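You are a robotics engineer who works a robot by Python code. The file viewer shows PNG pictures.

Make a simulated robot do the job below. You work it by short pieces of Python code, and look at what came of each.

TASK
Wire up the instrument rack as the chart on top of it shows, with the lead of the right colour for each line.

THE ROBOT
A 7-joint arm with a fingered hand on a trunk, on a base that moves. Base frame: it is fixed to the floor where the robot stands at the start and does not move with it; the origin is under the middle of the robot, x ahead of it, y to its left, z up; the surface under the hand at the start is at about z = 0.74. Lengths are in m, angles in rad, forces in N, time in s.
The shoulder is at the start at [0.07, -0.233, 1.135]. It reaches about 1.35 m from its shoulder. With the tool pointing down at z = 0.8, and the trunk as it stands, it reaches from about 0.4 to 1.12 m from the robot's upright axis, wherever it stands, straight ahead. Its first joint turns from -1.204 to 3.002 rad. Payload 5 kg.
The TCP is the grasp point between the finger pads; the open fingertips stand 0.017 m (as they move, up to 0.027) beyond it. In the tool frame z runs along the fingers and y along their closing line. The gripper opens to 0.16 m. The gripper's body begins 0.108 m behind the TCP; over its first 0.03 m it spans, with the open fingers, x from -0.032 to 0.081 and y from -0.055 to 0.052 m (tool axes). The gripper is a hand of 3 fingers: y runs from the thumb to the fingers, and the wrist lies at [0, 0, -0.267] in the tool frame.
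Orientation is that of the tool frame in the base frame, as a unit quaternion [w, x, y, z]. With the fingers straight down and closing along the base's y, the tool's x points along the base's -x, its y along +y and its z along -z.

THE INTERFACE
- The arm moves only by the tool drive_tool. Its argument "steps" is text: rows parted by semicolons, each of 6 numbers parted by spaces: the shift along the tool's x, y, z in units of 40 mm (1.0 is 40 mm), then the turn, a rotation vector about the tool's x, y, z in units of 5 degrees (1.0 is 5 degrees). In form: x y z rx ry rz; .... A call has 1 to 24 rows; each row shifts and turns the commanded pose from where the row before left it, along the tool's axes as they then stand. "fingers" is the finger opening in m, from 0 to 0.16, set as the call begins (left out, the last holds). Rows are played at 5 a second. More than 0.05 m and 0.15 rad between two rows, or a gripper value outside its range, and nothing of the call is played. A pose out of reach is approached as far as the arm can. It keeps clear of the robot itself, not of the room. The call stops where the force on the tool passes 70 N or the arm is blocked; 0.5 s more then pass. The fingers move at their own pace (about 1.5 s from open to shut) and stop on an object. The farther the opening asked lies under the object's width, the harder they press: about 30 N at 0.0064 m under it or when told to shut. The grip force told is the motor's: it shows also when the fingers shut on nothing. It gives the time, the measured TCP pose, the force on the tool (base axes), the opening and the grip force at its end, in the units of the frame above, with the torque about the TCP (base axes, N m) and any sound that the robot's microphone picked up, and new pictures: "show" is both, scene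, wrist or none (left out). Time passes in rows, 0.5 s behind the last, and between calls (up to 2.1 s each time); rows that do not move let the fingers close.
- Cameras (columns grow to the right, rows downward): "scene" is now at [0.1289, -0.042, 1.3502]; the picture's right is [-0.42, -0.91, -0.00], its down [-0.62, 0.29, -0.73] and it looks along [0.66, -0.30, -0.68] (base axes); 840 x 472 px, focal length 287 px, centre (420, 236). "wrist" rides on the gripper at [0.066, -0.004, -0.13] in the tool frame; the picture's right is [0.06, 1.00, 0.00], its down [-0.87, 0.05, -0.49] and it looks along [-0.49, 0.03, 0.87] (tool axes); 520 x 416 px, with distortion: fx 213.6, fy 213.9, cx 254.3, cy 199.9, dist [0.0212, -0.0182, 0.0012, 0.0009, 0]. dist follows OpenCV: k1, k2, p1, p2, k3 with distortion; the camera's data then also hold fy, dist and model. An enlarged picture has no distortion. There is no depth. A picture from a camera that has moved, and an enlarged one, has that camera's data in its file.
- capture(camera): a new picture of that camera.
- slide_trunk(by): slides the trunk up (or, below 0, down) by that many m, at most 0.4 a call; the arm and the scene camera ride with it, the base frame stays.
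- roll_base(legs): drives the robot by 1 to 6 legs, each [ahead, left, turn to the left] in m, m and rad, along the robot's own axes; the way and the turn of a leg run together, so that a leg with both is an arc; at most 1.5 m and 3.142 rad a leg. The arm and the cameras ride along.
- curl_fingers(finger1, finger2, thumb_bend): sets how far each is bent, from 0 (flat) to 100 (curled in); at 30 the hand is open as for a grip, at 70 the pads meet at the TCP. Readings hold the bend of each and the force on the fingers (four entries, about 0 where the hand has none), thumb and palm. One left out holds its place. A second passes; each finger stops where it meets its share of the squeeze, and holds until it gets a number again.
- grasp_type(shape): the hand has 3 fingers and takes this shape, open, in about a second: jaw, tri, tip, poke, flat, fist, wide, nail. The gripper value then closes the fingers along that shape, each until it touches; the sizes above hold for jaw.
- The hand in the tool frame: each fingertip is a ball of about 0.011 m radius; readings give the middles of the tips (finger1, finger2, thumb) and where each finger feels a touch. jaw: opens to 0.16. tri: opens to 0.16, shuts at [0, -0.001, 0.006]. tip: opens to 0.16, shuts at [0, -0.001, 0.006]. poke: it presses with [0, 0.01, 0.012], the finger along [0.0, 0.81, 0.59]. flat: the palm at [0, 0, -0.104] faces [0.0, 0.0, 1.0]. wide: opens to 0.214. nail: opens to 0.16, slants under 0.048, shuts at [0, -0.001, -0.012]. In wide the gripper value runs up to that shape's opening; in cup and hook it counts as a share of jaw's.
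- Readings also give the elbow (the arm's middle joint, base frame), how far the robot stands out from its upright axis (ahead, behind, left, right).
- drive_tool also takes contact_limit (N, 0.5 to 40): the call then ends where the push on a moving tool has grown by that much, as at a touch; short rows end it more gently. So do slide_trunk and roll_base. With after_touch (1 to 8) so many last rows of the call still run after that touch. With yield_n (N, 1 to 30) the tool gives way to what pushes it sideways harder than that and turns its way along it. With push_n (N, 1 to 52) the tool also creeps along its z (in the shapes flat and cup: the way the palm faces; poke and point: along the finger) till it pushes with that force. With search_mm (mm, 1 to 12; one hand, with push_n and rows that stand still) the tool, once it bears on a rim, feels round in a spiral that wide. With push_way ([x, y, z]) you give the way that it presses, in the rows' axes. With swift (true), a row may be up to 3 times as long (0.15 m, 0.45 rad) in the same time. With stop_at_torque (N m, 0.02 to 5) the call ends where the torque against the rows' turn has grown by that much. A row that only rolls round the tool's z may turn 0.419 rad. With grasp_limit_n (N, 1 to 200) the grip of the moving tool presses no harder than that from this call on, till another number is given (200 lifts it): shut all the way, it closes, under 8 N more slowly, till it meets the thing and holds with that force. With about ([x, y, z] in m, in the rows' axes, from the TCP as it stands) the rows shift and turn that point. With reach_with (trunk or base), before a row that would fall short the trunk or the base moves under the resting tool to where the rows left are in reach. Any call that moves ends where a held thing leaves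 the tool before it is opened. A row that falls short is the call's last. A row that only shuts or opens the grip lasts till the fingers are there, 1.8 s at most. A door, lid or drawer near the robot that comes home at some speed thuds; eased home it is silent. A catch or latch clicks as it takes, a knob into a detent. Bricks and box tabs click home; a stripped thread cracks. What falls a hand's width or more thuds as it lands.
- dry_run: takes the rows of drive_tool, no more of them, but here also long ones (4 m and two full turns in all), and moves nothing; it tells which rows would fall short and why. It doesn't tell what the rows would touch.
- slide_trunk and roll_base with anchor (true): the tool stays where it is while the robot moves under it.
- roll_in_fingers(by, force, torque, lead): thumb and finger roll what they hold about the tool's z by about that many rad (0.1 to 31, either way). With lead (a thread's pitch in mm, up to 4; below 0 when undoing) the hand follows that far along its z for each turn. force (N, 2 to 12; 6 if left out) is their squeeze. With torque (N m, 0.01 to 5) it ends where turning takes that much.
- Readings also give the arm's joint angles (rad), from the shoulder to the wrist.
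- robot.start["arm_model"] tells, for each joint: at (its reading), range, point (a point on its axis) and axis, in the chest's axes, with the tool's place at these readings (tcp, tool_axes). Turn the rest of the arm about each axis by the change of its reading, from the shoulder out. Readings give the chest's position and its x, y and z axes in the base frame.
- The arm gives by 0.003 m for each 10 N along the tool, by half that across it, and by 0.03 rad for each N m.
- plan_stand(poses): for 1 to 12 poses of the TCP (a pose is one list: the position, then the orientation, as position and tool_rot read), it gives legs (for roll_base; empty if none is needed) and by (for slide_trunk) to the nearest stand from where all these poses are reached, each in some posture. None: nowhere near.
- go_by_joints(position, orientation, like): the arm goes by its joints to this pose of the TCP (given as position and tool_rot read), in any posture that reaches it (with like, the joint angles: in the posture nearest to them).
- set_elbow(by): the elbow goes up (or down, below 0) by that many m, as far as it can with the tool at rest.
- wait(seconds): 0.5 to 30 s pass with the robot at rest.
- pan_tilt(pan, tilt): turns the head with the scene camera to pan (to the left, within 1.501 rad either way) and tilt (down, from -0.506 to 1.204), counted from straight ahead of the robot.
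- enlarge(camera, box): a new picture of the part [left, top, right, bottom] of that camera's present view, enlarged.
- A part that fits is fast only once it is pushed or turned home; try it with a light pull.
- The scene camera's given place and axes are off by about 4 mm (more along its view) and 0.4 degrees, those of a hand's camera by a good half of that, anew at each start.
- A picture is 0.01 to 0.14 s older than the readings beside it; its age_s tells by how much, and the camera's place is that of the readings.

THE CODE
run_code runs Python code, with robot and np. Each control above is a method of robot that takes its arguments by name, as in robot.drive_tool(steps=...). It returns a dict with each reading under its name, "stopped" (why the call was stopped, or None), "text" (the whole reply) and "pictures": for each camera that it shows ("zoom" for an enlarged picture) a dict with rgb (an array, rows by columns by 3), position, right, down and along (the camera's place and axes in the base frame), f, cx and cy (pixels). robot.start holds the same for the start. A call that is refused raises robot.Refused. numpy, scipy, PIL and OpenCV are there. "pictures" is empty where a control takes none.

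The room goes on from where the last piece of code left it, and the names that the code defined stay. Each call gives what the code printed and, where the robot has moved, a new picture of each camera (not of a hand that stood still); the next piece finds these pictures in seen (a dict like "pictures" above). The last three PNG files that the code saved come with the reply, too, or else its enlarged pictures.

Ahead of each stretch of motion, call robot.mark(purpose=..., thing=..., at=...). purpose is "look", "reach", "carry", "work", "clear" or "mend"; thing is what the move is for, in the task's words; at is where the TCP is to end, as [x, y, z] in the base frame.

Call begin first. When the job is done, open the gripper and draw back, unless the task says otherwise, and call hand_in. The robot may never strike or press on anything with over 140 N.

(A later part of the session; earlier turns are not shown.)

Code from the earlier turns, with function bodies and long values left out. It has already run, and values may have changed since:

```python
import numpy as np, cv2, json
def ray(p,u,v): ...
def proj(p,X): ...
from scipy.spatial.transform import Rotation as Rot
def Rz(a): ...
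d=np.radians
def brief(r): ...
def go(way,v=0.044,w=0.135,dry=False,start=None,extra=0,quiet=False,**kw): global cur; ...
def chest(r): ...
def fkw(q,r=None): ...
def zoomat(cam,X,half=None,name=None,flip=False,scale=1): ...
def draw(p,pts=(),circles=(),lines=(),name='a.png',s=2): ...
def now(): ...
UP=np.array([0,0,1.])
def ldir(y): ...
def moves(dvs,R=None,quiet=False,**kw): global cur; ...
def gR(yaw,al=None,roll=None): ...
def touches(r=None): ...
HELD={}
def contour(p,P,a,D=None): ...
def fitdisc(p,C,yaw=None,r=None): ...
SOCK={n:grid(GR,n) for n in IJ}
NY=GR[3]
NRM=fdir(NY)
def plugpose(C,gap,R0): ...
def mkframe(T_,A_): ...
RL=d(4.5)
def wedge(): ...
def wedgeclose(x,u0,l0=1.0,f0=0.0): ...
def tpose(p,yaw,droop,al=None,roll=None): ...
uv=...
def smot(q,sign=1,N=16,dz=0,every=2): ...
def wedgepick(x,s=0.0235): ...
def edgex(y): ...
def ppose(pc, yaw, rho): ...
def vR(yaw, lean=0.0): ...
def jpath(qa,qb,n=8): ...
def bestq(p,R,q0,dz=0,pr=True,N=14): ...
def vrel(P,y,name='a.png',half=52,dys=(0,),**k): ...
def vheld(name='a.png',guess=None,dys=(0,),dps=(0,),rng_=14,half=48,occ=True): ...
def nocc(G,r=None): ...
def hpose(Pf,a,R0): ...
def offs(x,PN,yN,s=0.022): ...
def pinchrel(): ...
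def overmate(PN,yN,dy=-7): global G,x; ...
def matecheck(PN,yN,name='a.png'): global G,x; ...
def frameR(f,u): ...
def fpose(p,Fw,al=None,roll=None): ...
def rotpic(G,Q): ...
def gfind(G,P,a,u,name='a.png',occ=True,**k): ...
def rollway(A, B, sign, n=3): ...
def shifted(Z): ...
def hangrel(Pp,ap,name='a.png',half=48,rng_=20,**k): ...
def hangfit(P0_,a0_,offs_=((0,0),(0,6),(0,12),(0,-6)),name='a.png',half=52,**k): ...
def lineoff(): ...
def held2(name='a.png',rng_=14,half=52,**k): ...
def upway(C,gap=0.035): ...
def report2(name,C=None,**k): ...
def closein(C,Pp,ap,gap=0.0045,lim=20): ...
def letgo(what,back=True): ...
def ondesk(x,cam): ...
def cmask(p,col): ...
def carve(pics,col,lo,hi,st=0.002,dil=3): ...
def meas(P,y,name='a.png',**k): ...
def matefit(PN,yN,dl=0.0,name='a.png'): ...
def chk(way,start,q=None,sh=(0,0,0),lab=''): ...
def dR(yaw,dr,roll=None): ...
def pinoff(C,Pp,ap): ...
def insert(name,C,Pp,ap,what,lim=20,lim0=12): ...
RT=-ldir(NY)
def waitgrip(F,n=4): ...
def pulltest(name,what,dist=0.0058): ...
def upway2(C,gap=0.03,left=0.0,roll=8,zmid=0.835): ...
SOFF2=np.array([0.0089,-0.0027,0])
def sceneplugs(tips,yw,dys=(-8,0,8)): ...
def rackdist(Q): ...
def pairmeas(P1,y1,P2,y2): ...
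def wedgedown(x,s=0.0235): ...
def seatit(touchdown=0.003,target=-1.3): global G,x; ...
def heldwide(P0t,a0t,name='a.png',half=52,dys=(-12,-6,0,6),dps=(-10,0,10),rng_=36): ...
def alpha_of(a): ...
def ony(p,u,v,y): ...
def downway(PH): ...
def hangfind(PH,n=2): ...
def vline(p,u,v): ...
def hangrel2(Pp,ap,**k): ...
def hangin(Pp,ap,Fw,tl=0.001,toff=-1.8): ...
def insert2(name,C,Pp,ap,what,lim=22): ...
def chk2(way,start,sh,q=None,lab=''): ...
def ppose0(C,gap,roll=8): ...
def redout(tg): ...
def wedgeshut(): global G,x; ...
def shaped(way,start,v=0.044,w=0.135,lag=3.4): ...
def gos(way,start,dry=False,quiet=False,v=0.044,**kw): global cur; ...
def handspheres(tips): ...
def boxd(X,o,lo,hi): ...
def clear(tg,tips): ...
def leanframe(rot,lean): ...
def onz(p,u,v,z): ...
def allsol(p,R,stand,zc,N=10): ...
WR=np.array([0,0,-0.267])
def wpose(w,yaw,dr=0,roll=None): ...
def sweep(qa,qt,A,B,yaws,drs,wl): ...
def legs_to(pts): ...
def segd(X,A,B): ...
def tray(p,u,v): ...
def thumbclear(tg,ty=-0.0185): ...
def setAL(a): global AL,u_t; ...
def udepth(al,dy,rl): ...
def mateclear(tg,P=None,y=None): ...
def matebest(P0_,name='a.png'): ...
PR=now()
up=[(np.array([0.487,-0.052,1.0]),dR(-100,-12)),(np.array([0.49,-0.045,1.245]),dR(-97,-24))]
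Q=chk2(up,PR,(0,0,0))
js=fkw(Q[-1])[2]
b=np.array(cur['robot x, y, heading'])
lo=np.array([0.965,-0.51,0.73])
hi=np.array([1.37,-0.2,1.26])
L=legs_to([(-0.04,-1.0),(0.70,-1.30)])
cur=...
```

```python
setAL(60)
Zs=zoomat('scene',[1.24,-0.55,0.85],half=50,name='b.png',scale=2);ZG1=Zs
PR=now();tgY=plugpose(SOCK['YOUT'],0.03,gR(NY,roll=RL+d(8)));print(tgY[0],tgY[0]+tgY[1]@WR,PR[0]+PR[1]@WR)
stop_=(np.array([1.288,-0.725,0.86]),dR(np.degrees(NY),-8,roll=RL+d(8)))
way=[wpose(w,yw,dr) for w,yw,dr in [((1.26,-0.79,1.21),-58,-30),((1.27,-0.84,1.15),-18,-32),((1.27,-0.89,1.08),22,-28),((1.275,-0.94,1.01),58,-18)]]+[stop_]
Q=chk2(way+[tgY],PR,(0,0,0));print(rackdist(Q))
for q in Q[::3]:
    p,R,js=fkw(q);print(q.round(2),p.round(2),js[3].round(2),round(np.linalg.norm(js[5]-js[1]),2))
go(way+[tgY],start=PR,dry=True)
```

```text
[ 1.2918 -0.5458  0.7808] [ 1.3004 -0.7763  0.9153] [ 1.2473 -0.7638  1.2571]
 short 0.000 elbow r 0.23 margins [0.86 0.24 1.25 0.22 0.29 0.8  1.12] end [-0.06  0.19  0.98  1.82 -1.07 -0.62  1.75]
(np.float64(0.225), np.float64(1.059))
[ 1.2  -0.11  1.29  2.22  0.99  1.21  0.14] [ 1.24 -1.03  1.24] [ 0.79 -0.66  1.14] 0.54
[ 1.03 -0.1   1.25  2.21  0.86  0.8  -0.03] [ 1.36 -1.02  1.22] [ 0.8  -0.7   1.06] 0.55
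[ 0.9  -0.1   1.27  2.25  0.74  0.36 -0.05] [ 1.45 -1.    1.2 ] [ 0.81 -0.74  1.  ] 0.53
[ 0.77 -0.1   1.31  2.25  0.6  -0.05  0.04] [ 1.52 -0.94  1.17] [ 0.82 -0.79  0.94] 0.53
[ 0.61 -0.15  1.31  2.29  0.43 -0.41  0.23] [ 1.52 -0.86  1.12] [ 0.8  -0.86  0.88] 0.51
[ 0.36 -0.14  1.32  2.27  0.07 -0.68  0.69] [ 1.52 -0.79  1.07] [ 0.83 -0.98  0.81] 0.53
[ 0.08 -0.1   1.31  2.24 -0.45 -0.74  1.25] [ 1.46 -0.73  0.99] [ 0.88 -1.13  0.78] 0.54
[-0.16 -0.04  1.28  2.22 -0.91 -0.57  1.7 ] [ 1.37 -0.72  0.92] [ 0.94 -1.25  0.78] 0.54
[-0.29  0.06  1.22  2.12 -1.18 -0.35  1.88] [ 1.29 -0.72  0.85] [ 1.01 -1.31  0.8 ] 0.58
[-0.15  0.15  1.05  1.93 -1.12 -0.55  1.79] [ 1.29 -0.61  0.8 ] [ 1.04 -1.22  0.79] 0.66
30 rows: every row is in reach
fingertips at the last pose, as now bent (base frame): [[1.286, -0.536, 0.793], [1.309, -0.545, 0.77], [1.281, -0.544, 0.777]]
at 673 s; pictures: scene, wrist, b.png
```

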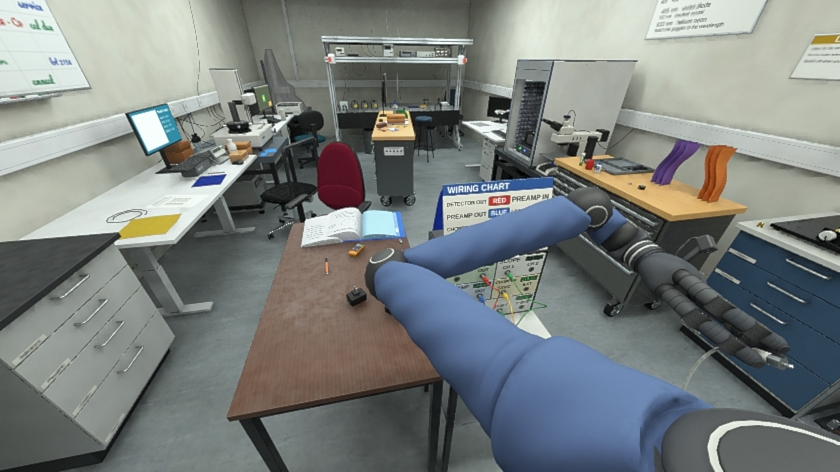

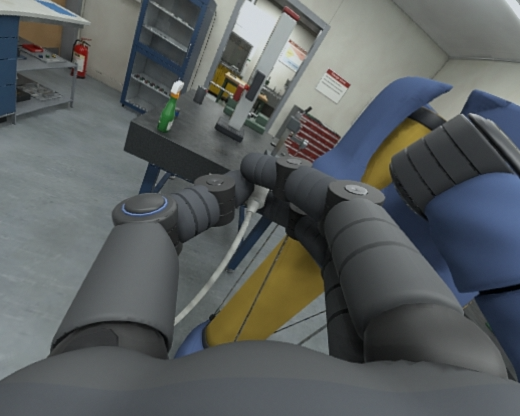

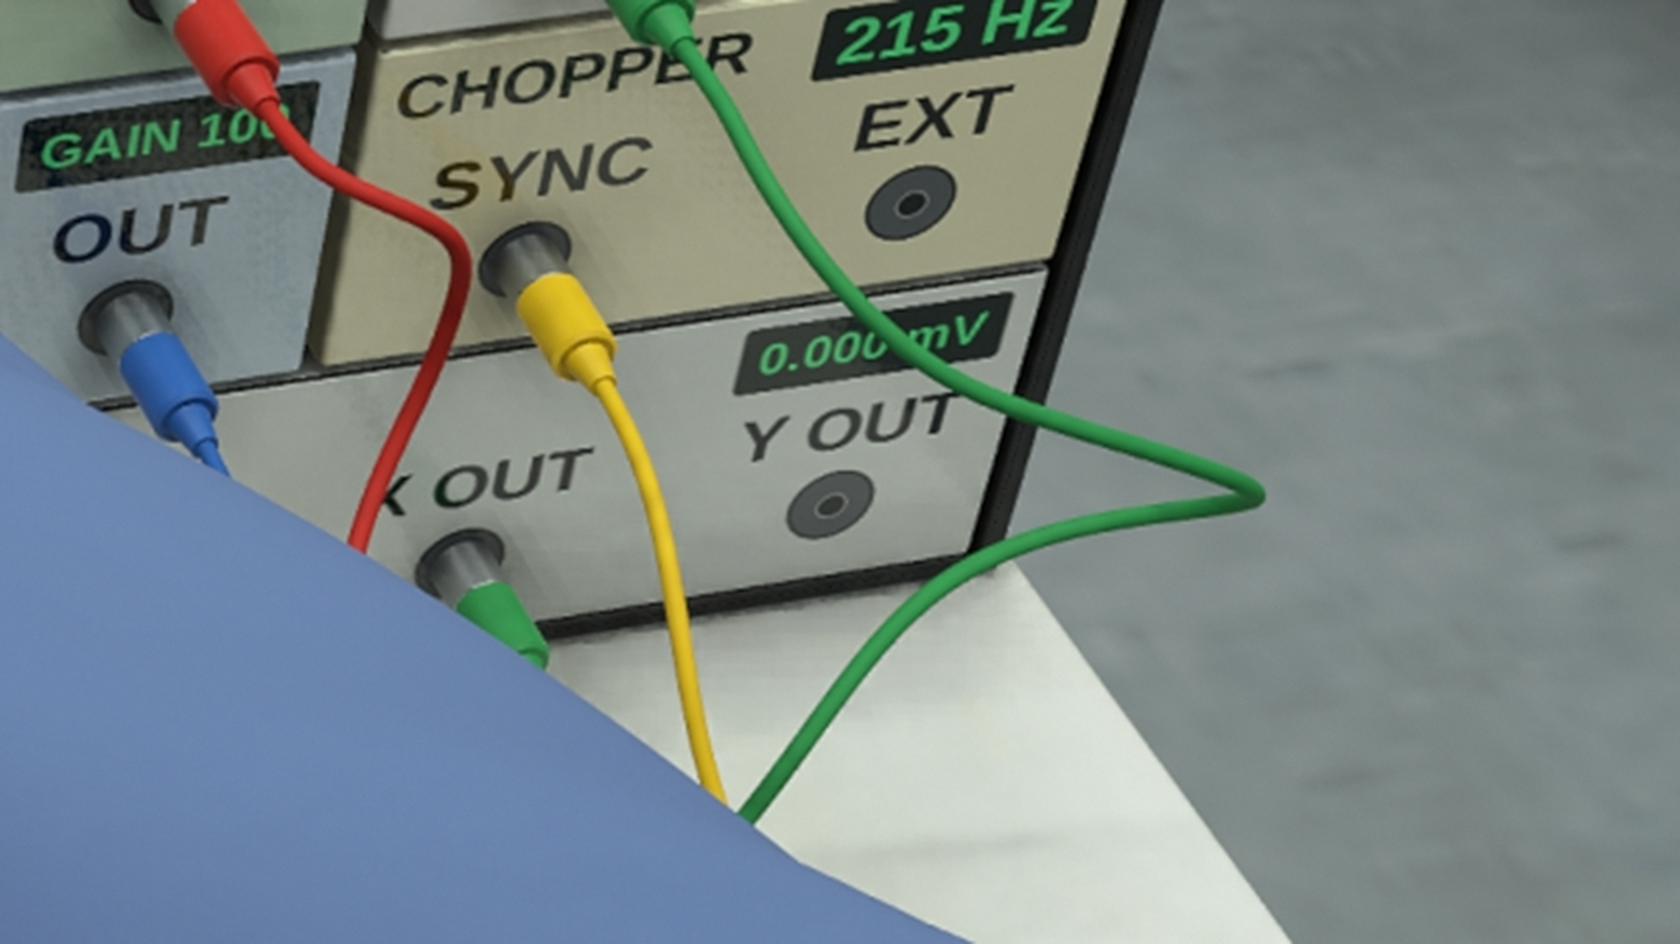

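```python
S=robot.capture(camera='scene')['pictures']['scene']
print('blue cabinet',onz(S,682,326,0.05).round(2),onz(S,790,415,0.05).round(2),'cart wheel',onz(S,612,317,0).round(2))
V={}
V['a']=[((1.29,-0.78,1.21),-58,-30),((1.35,-0.82,1.14),-18,-30),((1.37,-0.87,1.07),22,-24),((1.34,-0.93,1.00),58,-14)]
V['b']=[((1.30,-0.78,1.19),-58,-22),((1.37,-0.81,1.11),-18,-18),((1.39,-0.86,1.04),22,-12),((1.35,-0.92,1.00),58,-8)]
V['c']=[((1.31,-0.77,1.17),-58,-30),((1.38,-0.80,1.07),-18,-32),((1.40,-0.85,1.00),22,-26),((1.36,-0.92,0.98),58,-14)]
for k,v in V.items():
    way=[wpose(w,yw,dr) for w,yw,dr in v]+[stop_]
    Q=chk2(way+[tgY],PR,(0,0,0),lab=k);print(rackdist(Q),[round(float(np.linalg.norm(fkw(q)[2][3][:2]-chest(cur)[0][:2])),2) for q in Q[::3]],[round(float(fkw(q)[2][3][2]),2) for q in Q[::3]])
```

```text
blue cabinet [ 2.74 -0.34  0.05] [ 2.7  -0.91  0.05] cart wheel [ 2.41 -0.12  0.  ]
a short 0.000 elbow r 0.25 margins [1.09 0.3  1.04 0.3  0.   0.79 1.17] end [ 0.13  0.08  1.2   1.8  -1.28 -0.76  1.63]
(np.float64(0.224), np.float64(1.068)) [0.63, 0.61, 0.58, 0.56, 0.51, 0.44, 0.37, 0.31, 0.26, 0.28, 0.33] [1.15, 1.07, 1.01, 0.97, 0.91, 0.85, 0.81, 0.78, 0.78, 0.78, 0.79]
b short 0.000 elbow r 0.26 margins [1.08 0.3  0.79 0.3  0.   0.79 1.16] end [ 0.13  0.08  1.19  1.8  -1.28 -0.75  1.63]
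(np.float64(0.222), np.float64(1.046)) [0.63, 0.62, 0.6, 0.59, 0.55, 0.5, 0.45, 0.42, 0.28, 0.28, 0.33] [1.15, 1.1, 1.05, 1.01, 0.95, 0.9, 0.86, 0.83, 0.78, 0.78, 0.79]
c short 0.000 elbow r 0.25 margins [1.09 0.3  1.06 0.3  0.   0.79 1.16] end [ 0.13  0.08  1.19  1.8  -1.28 -0.75  1.63]
(np.float64(0.223), np.float64(1.053)) [0.63, 0.61, 0.58, 0.56, 0.5, 0.44, 0.38, 0.32, 0.27, 0.27, 0.32] [1.15, 1.07, 1.01, 0.96, 0.9, 0.86, 0.81, 0.79, 0.78, 0.78, 0.78]
at 676 s; pictures: none, as the robot has not moved
```

```python
PR=now()
way=[wpose(w,yw,dr) for w,yw,dr in [((1.27,-0.79,1.21),-58,-28),((1.295,-0.835,1.15),-18,-28),((1.30,-0.885,1.085),22,-24),((1.295,-0.94,1.02),58,-15)]]+[stop_]
go(way+[tgY],start=PR,dry=True)
robot.mark(purpose='carry',thing='white lead to LOCK-IN Y OUT',at=list(stop_[0]))
go(way,start=PR,w=0.125,extra=1);print(cur['elbow']);held2()
Zs=zoomat('scene',[1.26,-0.6,0.75],half=90,name='b.png',scale=2)
```

```text
31 rows: every row is in reach
fingertips at the last pose, as now bent (base frame): [[1.286, -0.536, 0.793], [1.309, -0.545, 0.77], [1.281, -0.544, 0.777]]
t 685.9 stop None p [ 1.2909 -0.7257  0.8604] F [-0.2, -0.8, -0.8] T [0.0, -0.03, 0.01] w 0.0006 ff 20.6
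  q [-0.236, 0.038, 1.274, 2.142, -1.26, -0.372, 1.88] tips [[0.0149, -0.0007, 0.0021], [-0.015, 0.0134, 0.006], [0.0003, -0.0116, 0.0054]] bend [74.0, 69.0, 69.0] fforce [0.0, 16.7, 0.1, 0.1, 19.3, 0.0]
   ['touch: [-, [-0.0107, 0.0074, 0.0061], [-0.003, -0.0052, 0.0046]]', "joints allow a turn about the tool's z of: [1.047, -5.061]"]
  err [ 0.0029 -0.0007  0.0004] [-0.02 -0.17  0.09]
[0.9873, -1.2861, 0.7925]
held P [ 2.4  8.6 28.2] alpha 58.3 side -1.9 (1.83, 0.03, 53) chord 14.8, its middle over the axis 1.9
plug above thumb-finger2 line by -1.3 mm; s of tips [19.  25.5 25.6] dist [23.7 13.  16.5]
at 688 s; pictures: scene, wrist, a.png, b.png
```

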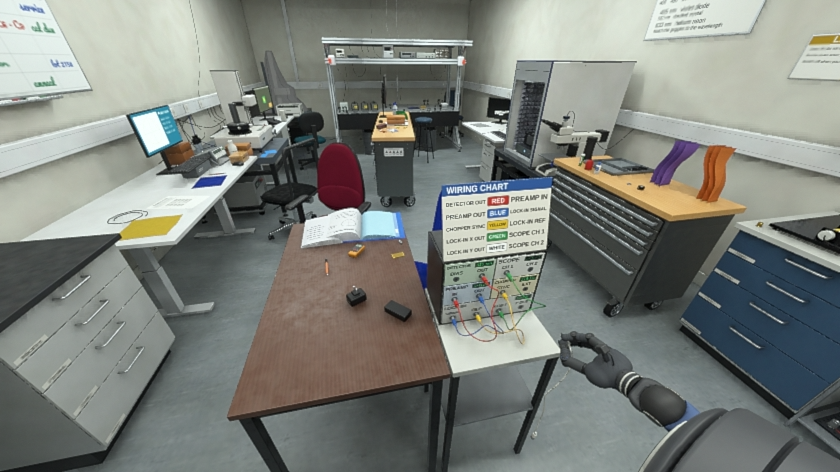

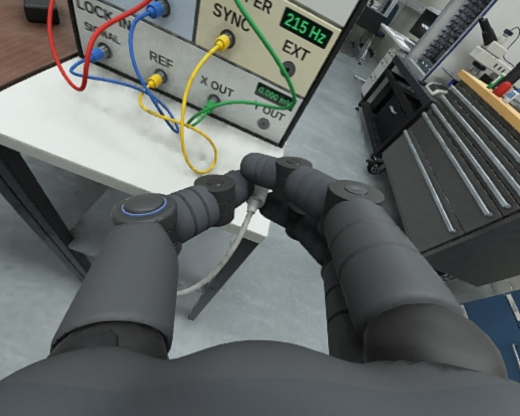

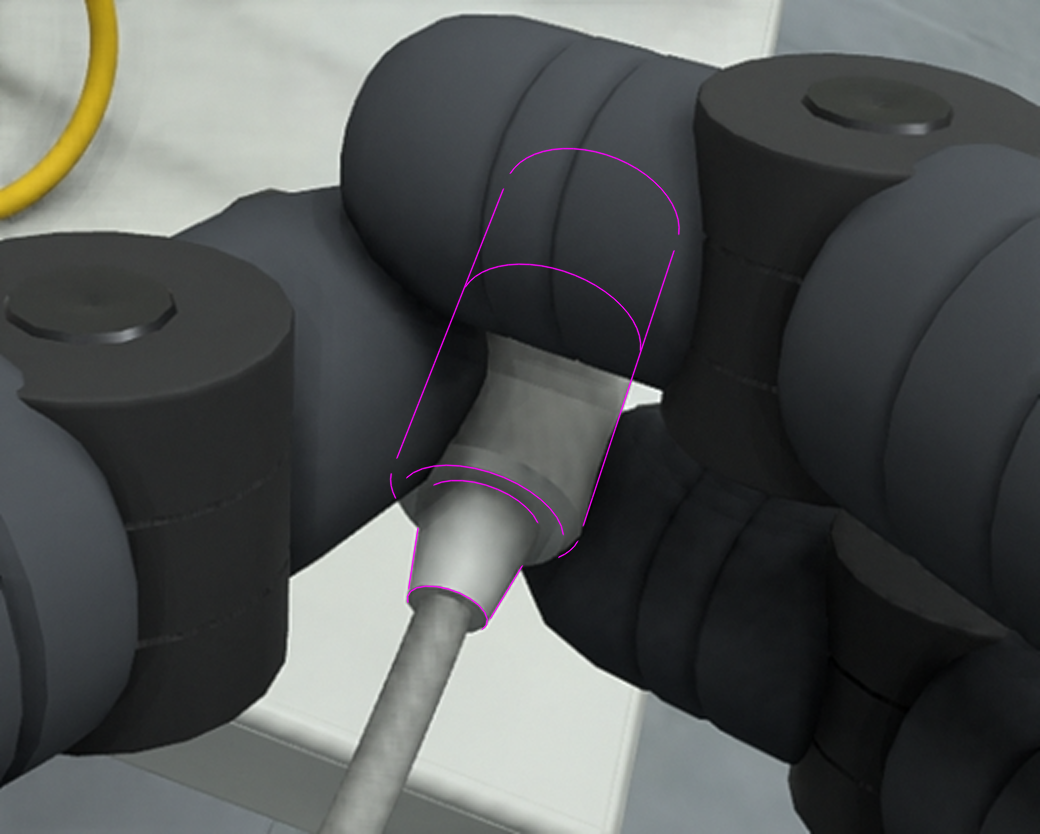

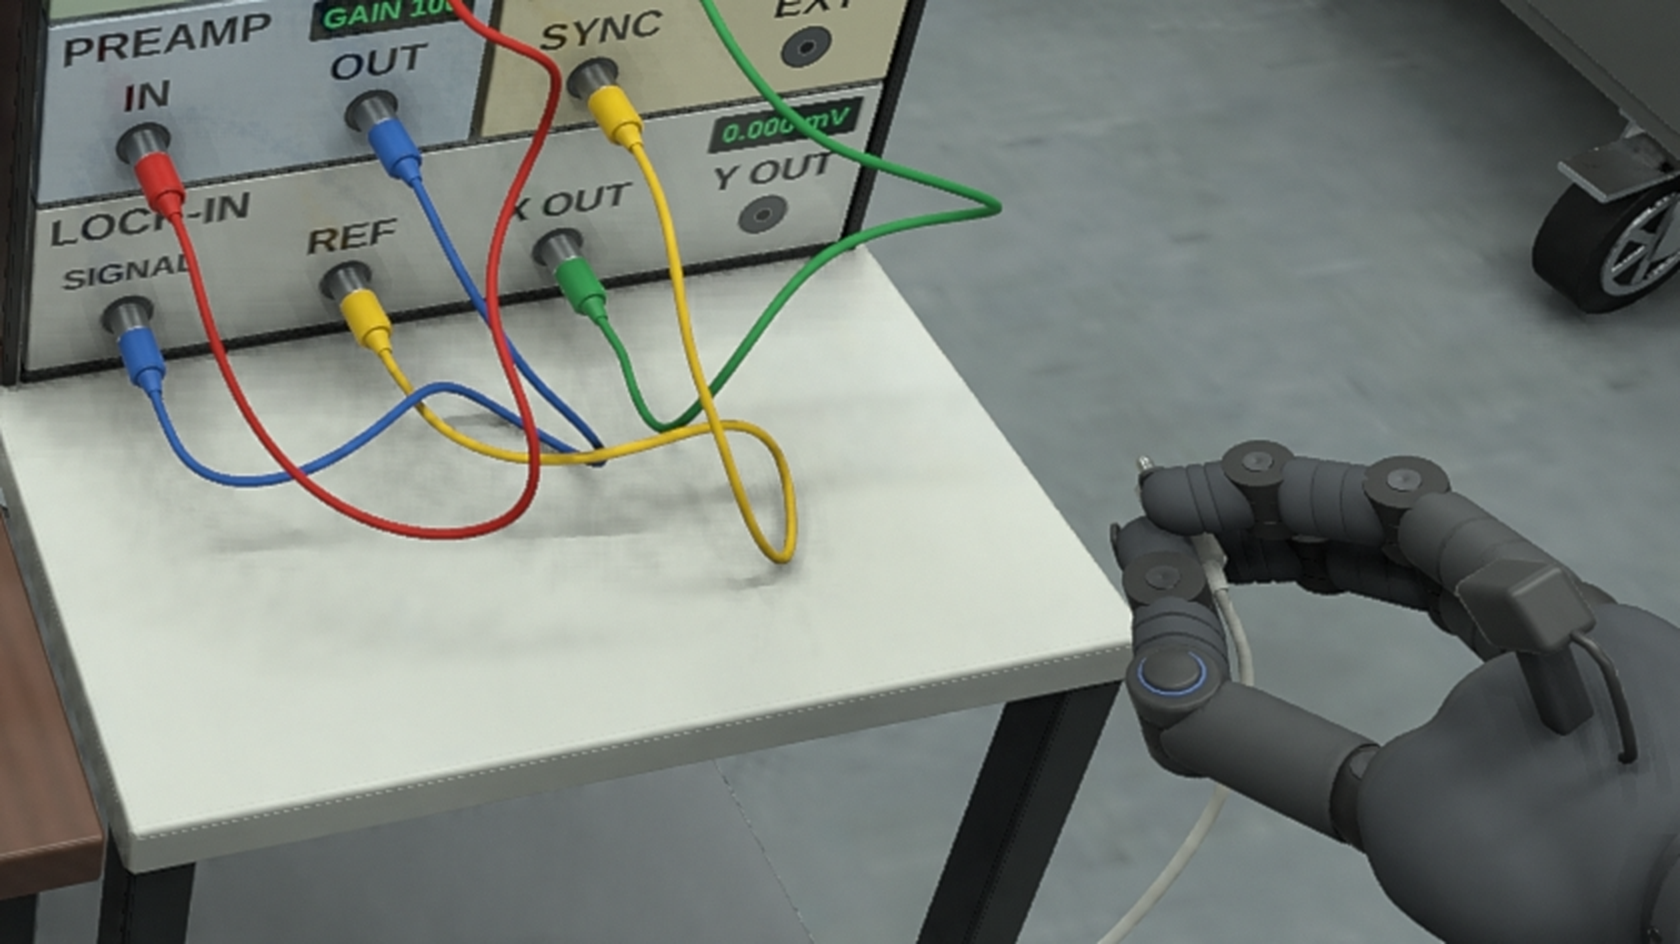

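```python
O=np.r_[SOFF2[:2],0]
for n,(u,v,z) in dict(cornerR=(1133,640,0.739),cornerL=(133,833,0.739),rearR=(862,250,0.739),yloop=(783,560,0.745)).items():print(n,(onz(Zs,u/2,v/2,z)+O).round(3))
print(proj(Zs,SOCK['YOUT']-O)*2,proj(Zs,SOCK['EXT']-O)*2)
Zl=zoomat('scene',[1.29,-0.68,0.5],half=110,name='b.png',scale=2)
Wg=zoomat('wrist',[1.26,-0.58,0.80],half=130,name='a.png',scale=2)
```

```text
cornerR [ 1.333 -0.687  0.739]
cornerL [ 0.964 -0.661  0.739]
rearR [ 1.349 -0.497  0.739]
yloop [ 1.229 -0.627  0.745]
[761.7938 204.1733] [803.304   37.0055]
at 691 s; pictures: b.png, a.png
```

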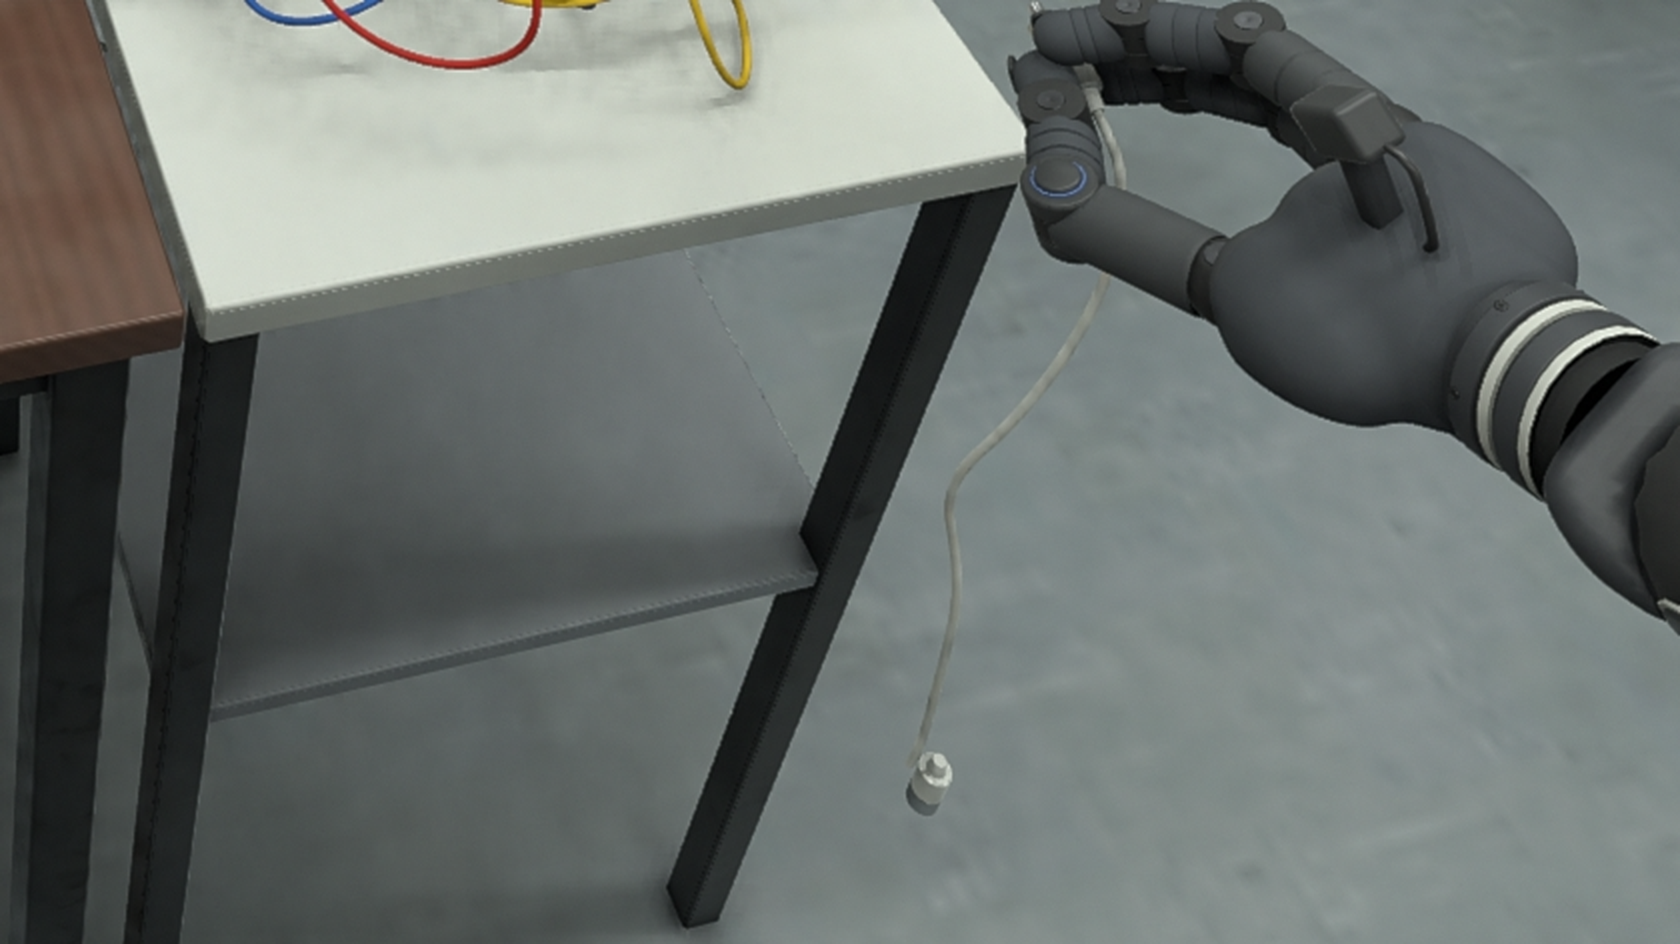

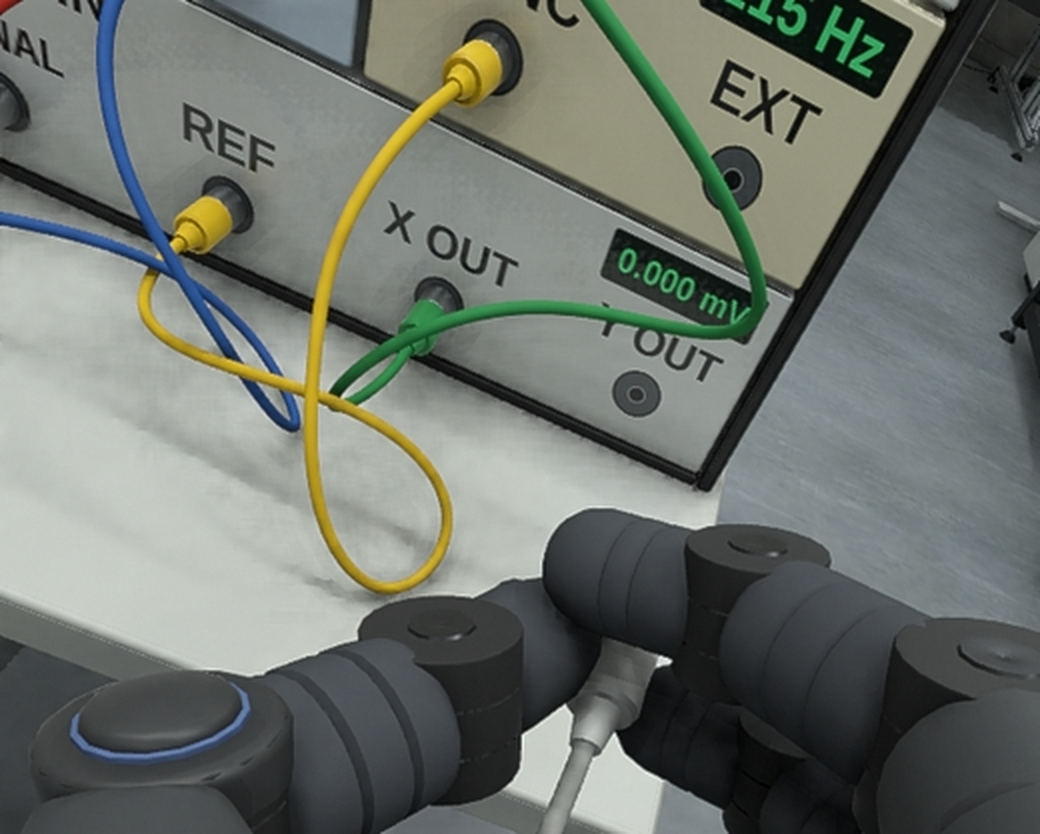

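```python
for n,(u,v,z) in dict(legFL=(968,195,0.717),legFR=(1018,185,0.717),legRL=(922,203,0.717),footFL=(690,927,0),footFR=(720,918,0),cornerR=(1027,152,0.739)).items():print(n,(onz(Zl,u/2,v/2,z)+O).round(3))
def tri_curve(ptsS,ptsW,S_,W_):
    # nearest approach of each scene ray to the rays of a polyline in the wrist picture
    pw=np.array(ptsW,float);tt=np.linspace(0,len(pw)-1,200);pw=np.stack([np.interp(tt,np.arange(len(pw)),pw[:,k]) for k in range(2)],1)/2;out=[]
    RW=[ray(W_,u,v) for u,v in pw]
    for u,v in ptsS:
        o1,d1=ray(S_,u/2,v/2);o1=o1+O+UP*0.0;best=None
        for o2,d2 in RW:
            t=np.linalg.lstsq(np.stack([d1,-d2],1),o2-o1,rcond=None)[0];A=o1+d1*t[0];B=o2+d2*t[1];e=np.linalg.norm(A-B)
            if best is None or e<best[0]:best=(e,B)
        out.append(best[1]);print(best[1].round(3),round(best[0]*1e3,1))
    return out
e=[(proj(Zs,SOCK[n]-O)*2,m) for n,m in (('YOUT',(763,214)),('EXT',(806,47)))];print(e)
dv_=np.mean([a-np.array(m) for a,m in e],0)
GC=tri_curve([np.array(p)+dv_ for p in [(665,428),(720,380),(780,305),(840,250),(920,222),(998,207),(920,180),(820,140),(750,70)]],[(335,398),(370,358),(430,325),(520,307),(620,317),(710,330),(750,325),(760,285),(730,215),(680,130),(590,0)],Zs,Wg)
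print();YC=tri_curve([np.array(p)+dv_ for p in [(650,440),(730,425),(775,445),(793,500),(783,558),(740,500),(700,380)]],[(250,372),(320,397),(390,428),(435,475),(447,520),(425,570),(385,590),(340,555),(312,470),(315,350),(340,240)],Zs,Wg)
```

```text
legFL [ 1.31  -0.686  0.717]
legFR [ 1.335 -0.688  0.717]
legRL [ 1.288 -0.684  0.717]
footFL [ 1.314 -0.683  0.   ]
footFR [ 1.334 -0.684  0.   ]
cornerR [ 1.333 -0.687  0.739]
[(array([761.7938, 204.1733]), (763, 214)), (array([803.304 ,  37.0055]), (806, 47))]
[ 1.2   -0.582  0.782] 2.5
[ 1.213 -0.589  0.808] 0.0
[ 1.24  -0.579  0.829] 0.5
[ 1.27  -0.568  0.836] 0.3
[ 1.298 -0.572  0.847] 0.2
[ 1.304 -0.599  0.879] 0.0
[ 1.262 -0.603  0.908] 0.0
[ 1.314 -0.494  0.812] 0.7
[ 1.244 -0.53   0.897] 0.1

[ 1.187 -0.592  0.787] 0.1
[ 1.202 -0.613  0.814] 0.1
[ 1.242 -0.592  0.767] 0.1
[ 1.246 -0.604  0.75 ] 0.4
[ 1.234 -0.618  0.741] 2.0
[ 1.243 -0.58   0.723] 0.1
[ 1.198 -0.597  0.82 ] 0.7
at 691 s; pictures: none, as the robot has not moved
```

```python
held2(name='b.png');PR=now()
tgY=plugpose(SOCK['YOUT'],0.03,gR(NY,roll=RL+d(8)))
Rw=lambda dy,dr:Rz(d(dy))@Rot.from_rotvec(ldir(NY)*d(dr)).as_matrix()@tgY[1]
way=[(np.array([1.268,-0.675,0.818]),Rw(-13,-8)),(np.array([1.275,-0.615,0.792]),Rw(-14,-4)),tgY]
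Q=chk2(way,PR,(0,0,0));go(way,start=PR,dry=True)
robot.mark(purpose='carry',thing='white lead to LOCK-IN Y OUT',at=list(tgY[0]))
go(way,start=PR,v=0.018,w=0.07,extra=1)
C,Pp,ap=report2('YOUT')
Zl=zoomat('scene',[1.27,-0.66,0.6],half=120,name='b.png',scale=2)
```

```text
held P [ 2.6  8.7 28.1] alpha 57.8 side -1.8 (1.75, 0.07, 52) chord 14.8, its middle over the axis 1.9
plug above thumb-finger2 line by -1.3 mm; s of tips [18.8 25.6 25.7] dist [23.6 13.  16.5]
 short 0.000 elbow r 0.20 margins [0.95 0.29 1.32 0.38 0.26 1.27 1.17] end [ 0.03  0.15  1.07  1.8  -1.2  -0.7   1.71]
7 rows: every row is in reach
fingertips at the last pose, as now bent (base frame): [[1.287, -0.536, 0.792], [1.31, -0.544, 0.769], [1.282, -0.543, 0.776]]
t 697.1 stop None p [ 1.2928 -0.5441  0.7814] F [-0.5, -0.1, -0.1] T [0.0, 0.01, 0.0] w 0.0006 ff 20.7
  q [-0.024, 0.188, 1.009, 1.826, -1.143, -0.661, 1.761] tips [[0.0149, -0.0007, 0.0021], [-0.015, 0.0134, 0.006], [0.0003, -0.0116, 0.0054]] bend [74.0, 69.0, 69.0] fforce [0.1, 16.9, 0.0, 0.0, 19.6, 0.1]
   ['touch: [-, [-0.0108, 0.0074, 0.0056], [-0.0029, -0.0044, 0.0051]]', "joints allow a turn about the tool's z of: [1.396, -5.585]"]
  err [0.0005 0.0026 0.0001] [-0.02  0.05  0.15]
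sockets seen ['YOUT'] shift mm [ 0.4 -0.   0.4] worst 0.3
held P [ 2.5  8.3 28.2] alpha 59.0 side -1.6 (2.04, 0.13, 53) chord 14.2, its middle over the axis 1.9
plug above thumb-finger2 line by -1.1 mm; s of tips [19.1 25.5 25.6] dist [23.5 13.  16.4]
pin tip rel socket: in -18.7 left 0.7 up -0.4 mm; yaw err 0.6 pitch -1.2
at 699 s; pictures: scene, wrist, a.png, b.png
```

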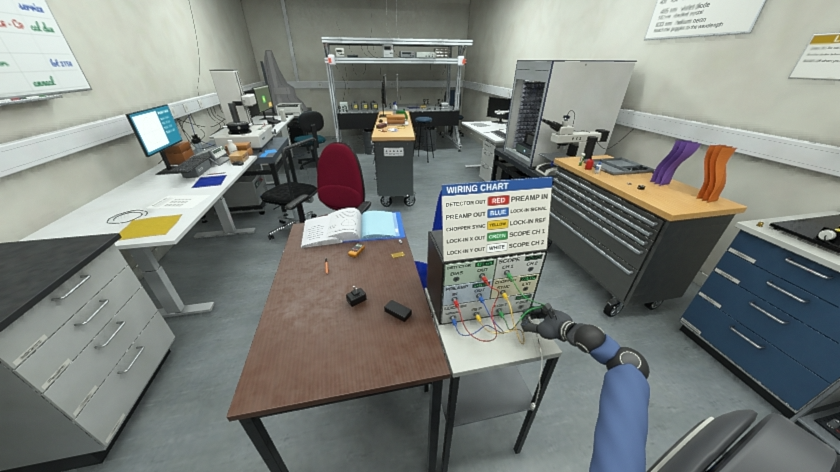

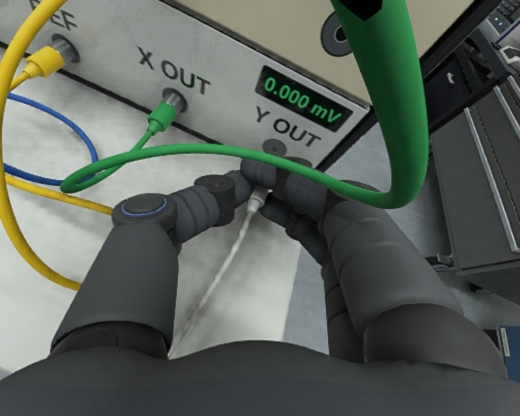

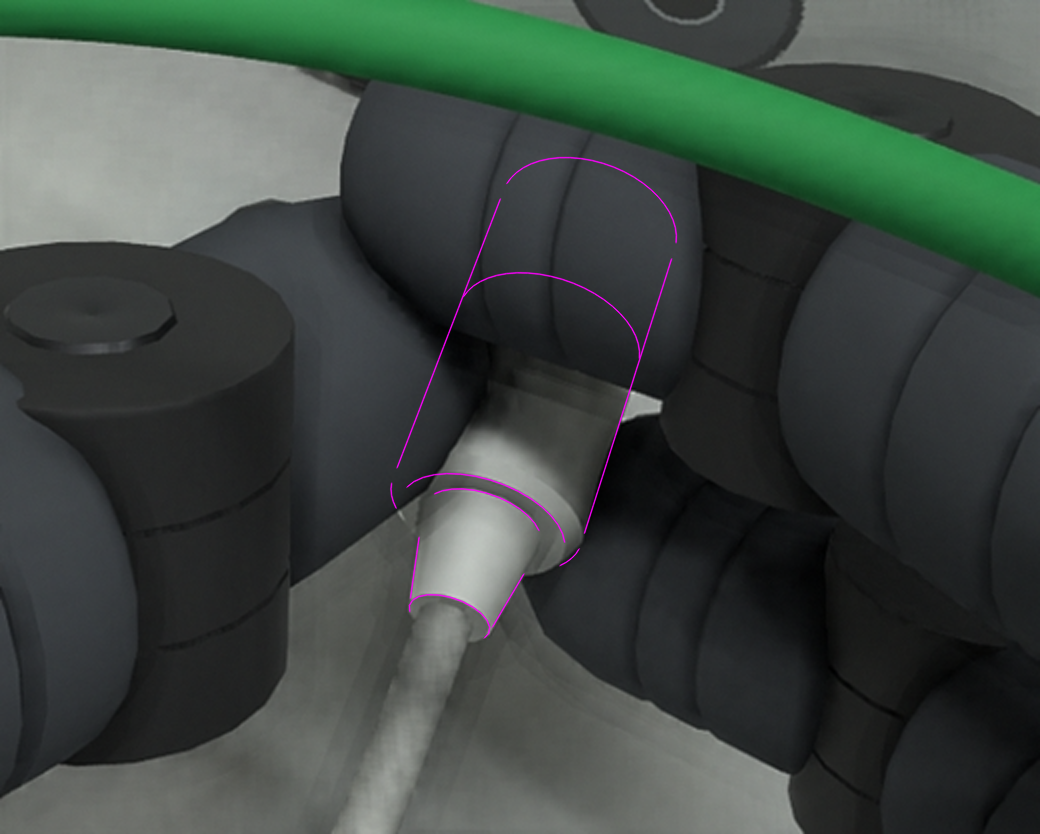

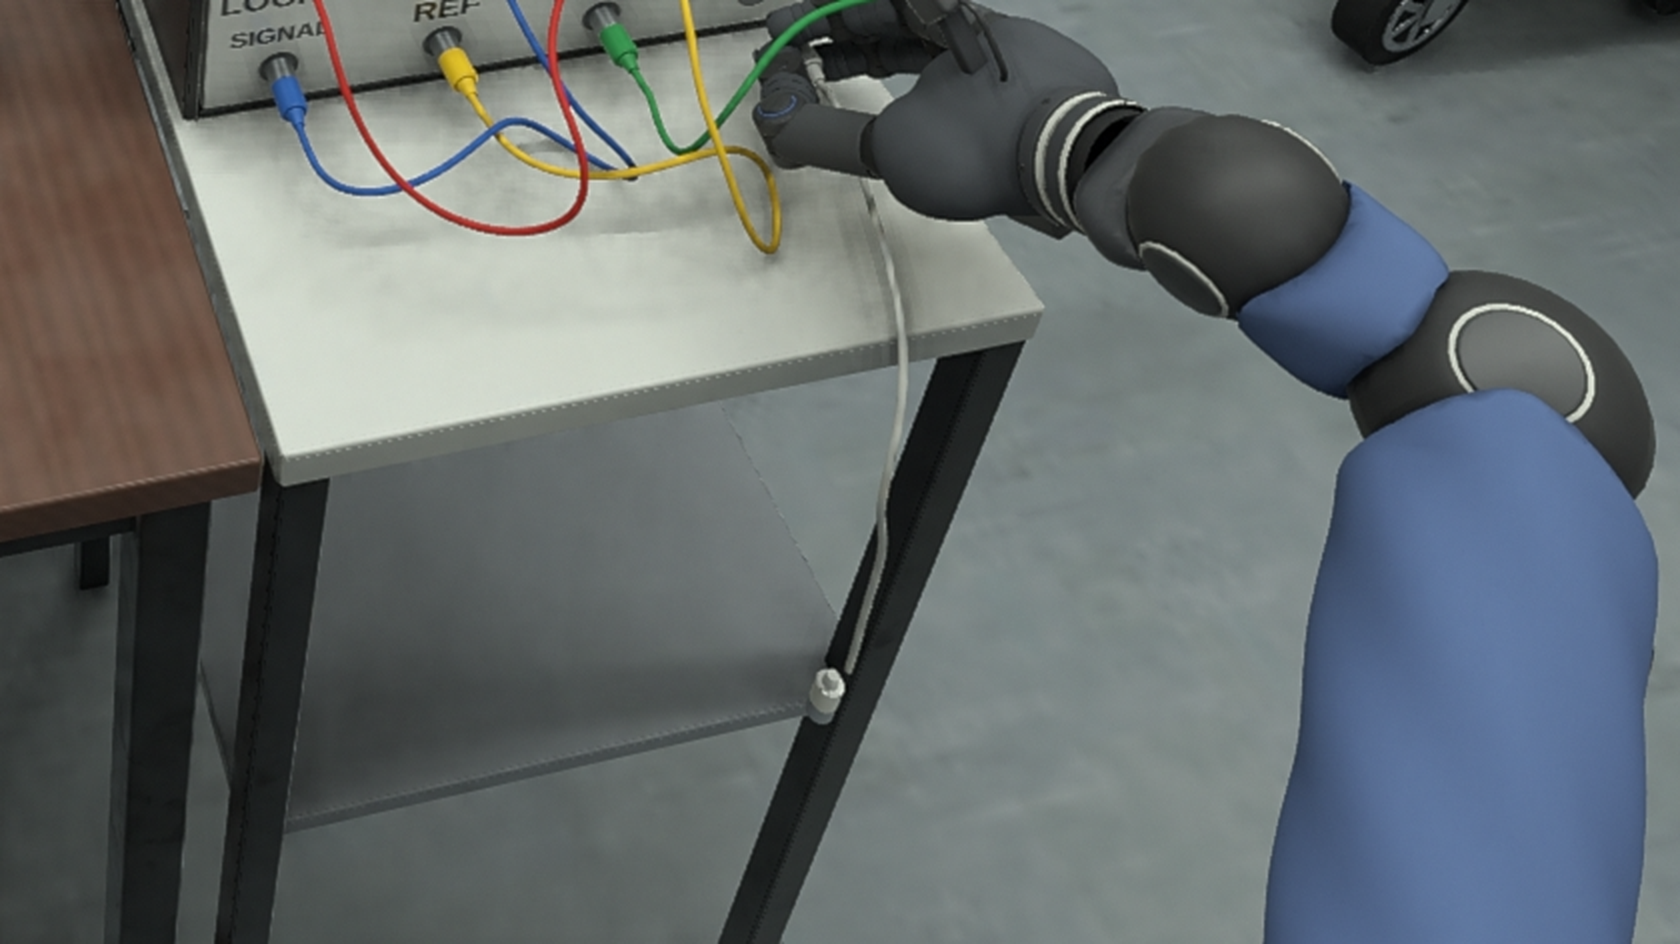

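```python
H0=dict(HELD)
for i in range(3):
    HELD.update(P=H0['P']+np.random.randn(3)*0.0005,a=H0['a']);report2('YOUT',C=C,name=None)
Zp=zoomat('scene',SOCK['YOUT']-NRM*0.03,half=24)
off=np.array([0,0,0.0]);Pp,ap=held2(name=None)
uv=fitdisc(Zp,SOCK['YOUT']-O,NY);print(uv)
dS3=uv[0]-C
draw(Zp,lines=[cc for n,cc in contour(Zp,Pp+dS3,ap)]+[np.array([Pp+dS3,Pp+dS3+ap*0.03])],name='b.png')
Wk=zoomat('wrist',Pp,half=70);draw(Wk,lines=[cc for n,cc in contour(Wk,Pp,ap)]+[np.array([Pp,Pp+ap*0.0277]),np.array([C-RT*0.004,C+RT*0.004]),np.array([C-UP*0.004,C+UP*0.004])],name='a.png')
```

```text
Traceback (most recent call last):
  File "code345", line 3, in <module>
    HELD.update(P=H0['P']+np.random.randn(3)*0.0005,a=H0['a']);report2('YOUT',C=C,name=None)
                                                               ~~~~~~~^^^^^^^^^^^^^^^^^^^^^^
TypeError: report2() got multiple values for argument 'name'
at 699 s; pictures: none, as the robot has not moved
```

```python
for i in range(3):
    HELD.update(P=H0['P']+np.random.randn(3)*0.0005,a=H0['a']);report2('YOUT',C=C)
Zp=zoomat('scene',SOCK['YOUT']-NRM*0.03,half=24)
Pp,ap=held2(name=None)
uv=fitdisc(Zp,SOCK['YOUT']-O-UP*0.004,NY);print(uv)
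dS3=uv[0]-C
draw(Zp,lines=[cc for n,cc in contour(Zp,Pp+dS3,ap)]+[np.array([Pp+dS3,Pp+dS3+ap*0.03])],name='b.png')
Wk=zoomat('wrist',Pp,half=70);draw(Wk,lines=[cc for n,cc in contour(Wk,Pp,ap)]+[np.array([Pp,Pp+ap*0.0277]),np.array([C-RT*0.004,C+RT*0.004]),np.array([C-UP*0.004,C+UP*0.004])],name='a.png')
```

```text
held P [ 2.7  8.3 27.9] alpha 58.8 side -1.4 (1.98, 0.02, 53) chord 14.2, its middle over the axis 1.6
plug above thumb-finger2 line by -0.8 mm; s of tips [18.9 25.4 25.4] dist [23.3 13.1 16.3]
pin tip rel socket: in -18.8 left 0.8 up -0.0 mm; yaw err 0.7 pitch -1.0
held P [ 2.7  8.4 27.7] alpha 58.9 side -1.6 (1.94, 0.09, 53) chord 14.2, its middle over the axis 1.5
plug above thumb-finger2 line by -0.6 mm; s of tips [18.8 25.3 25.3] dist [23.1 13.1 16.2]
pin tip rel socket: in -18.9 left 0.7 up 0.1 mm; yaw err 0.5 pitch -1.2
held P [ 2.6  8.4 27.9] alpha 59.0 side -1.6 (2.05, 0.08, 53) chord 14.2, its middle over the axis 1.6
plug above thumb-finger2 line by -0.8 mm; s of tips [18.9 25.4 25.4] dist [23.2 13.1 16.3]
pin tip rel socket: in -18.9 left 0.7 up -0.1 mm; yaw err 0.6 pitch -1.3
held P [ 2.5  8.3 28.1] alpha 59.1 side -1.5 (1.99, 0.2, 53) chord 14.2, its middle over the axis 1.8
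plug above thumb-finger2 line by -1.0 mm; s of tips [19.  25.5 25.5] dist [23.4 13.1 16.3]
(array([ 1.2908, -0.4898,  0.7682]), array([321.936 , 159.8452]), 1.0)
at 707 s; pictures: b.png, a.png
```

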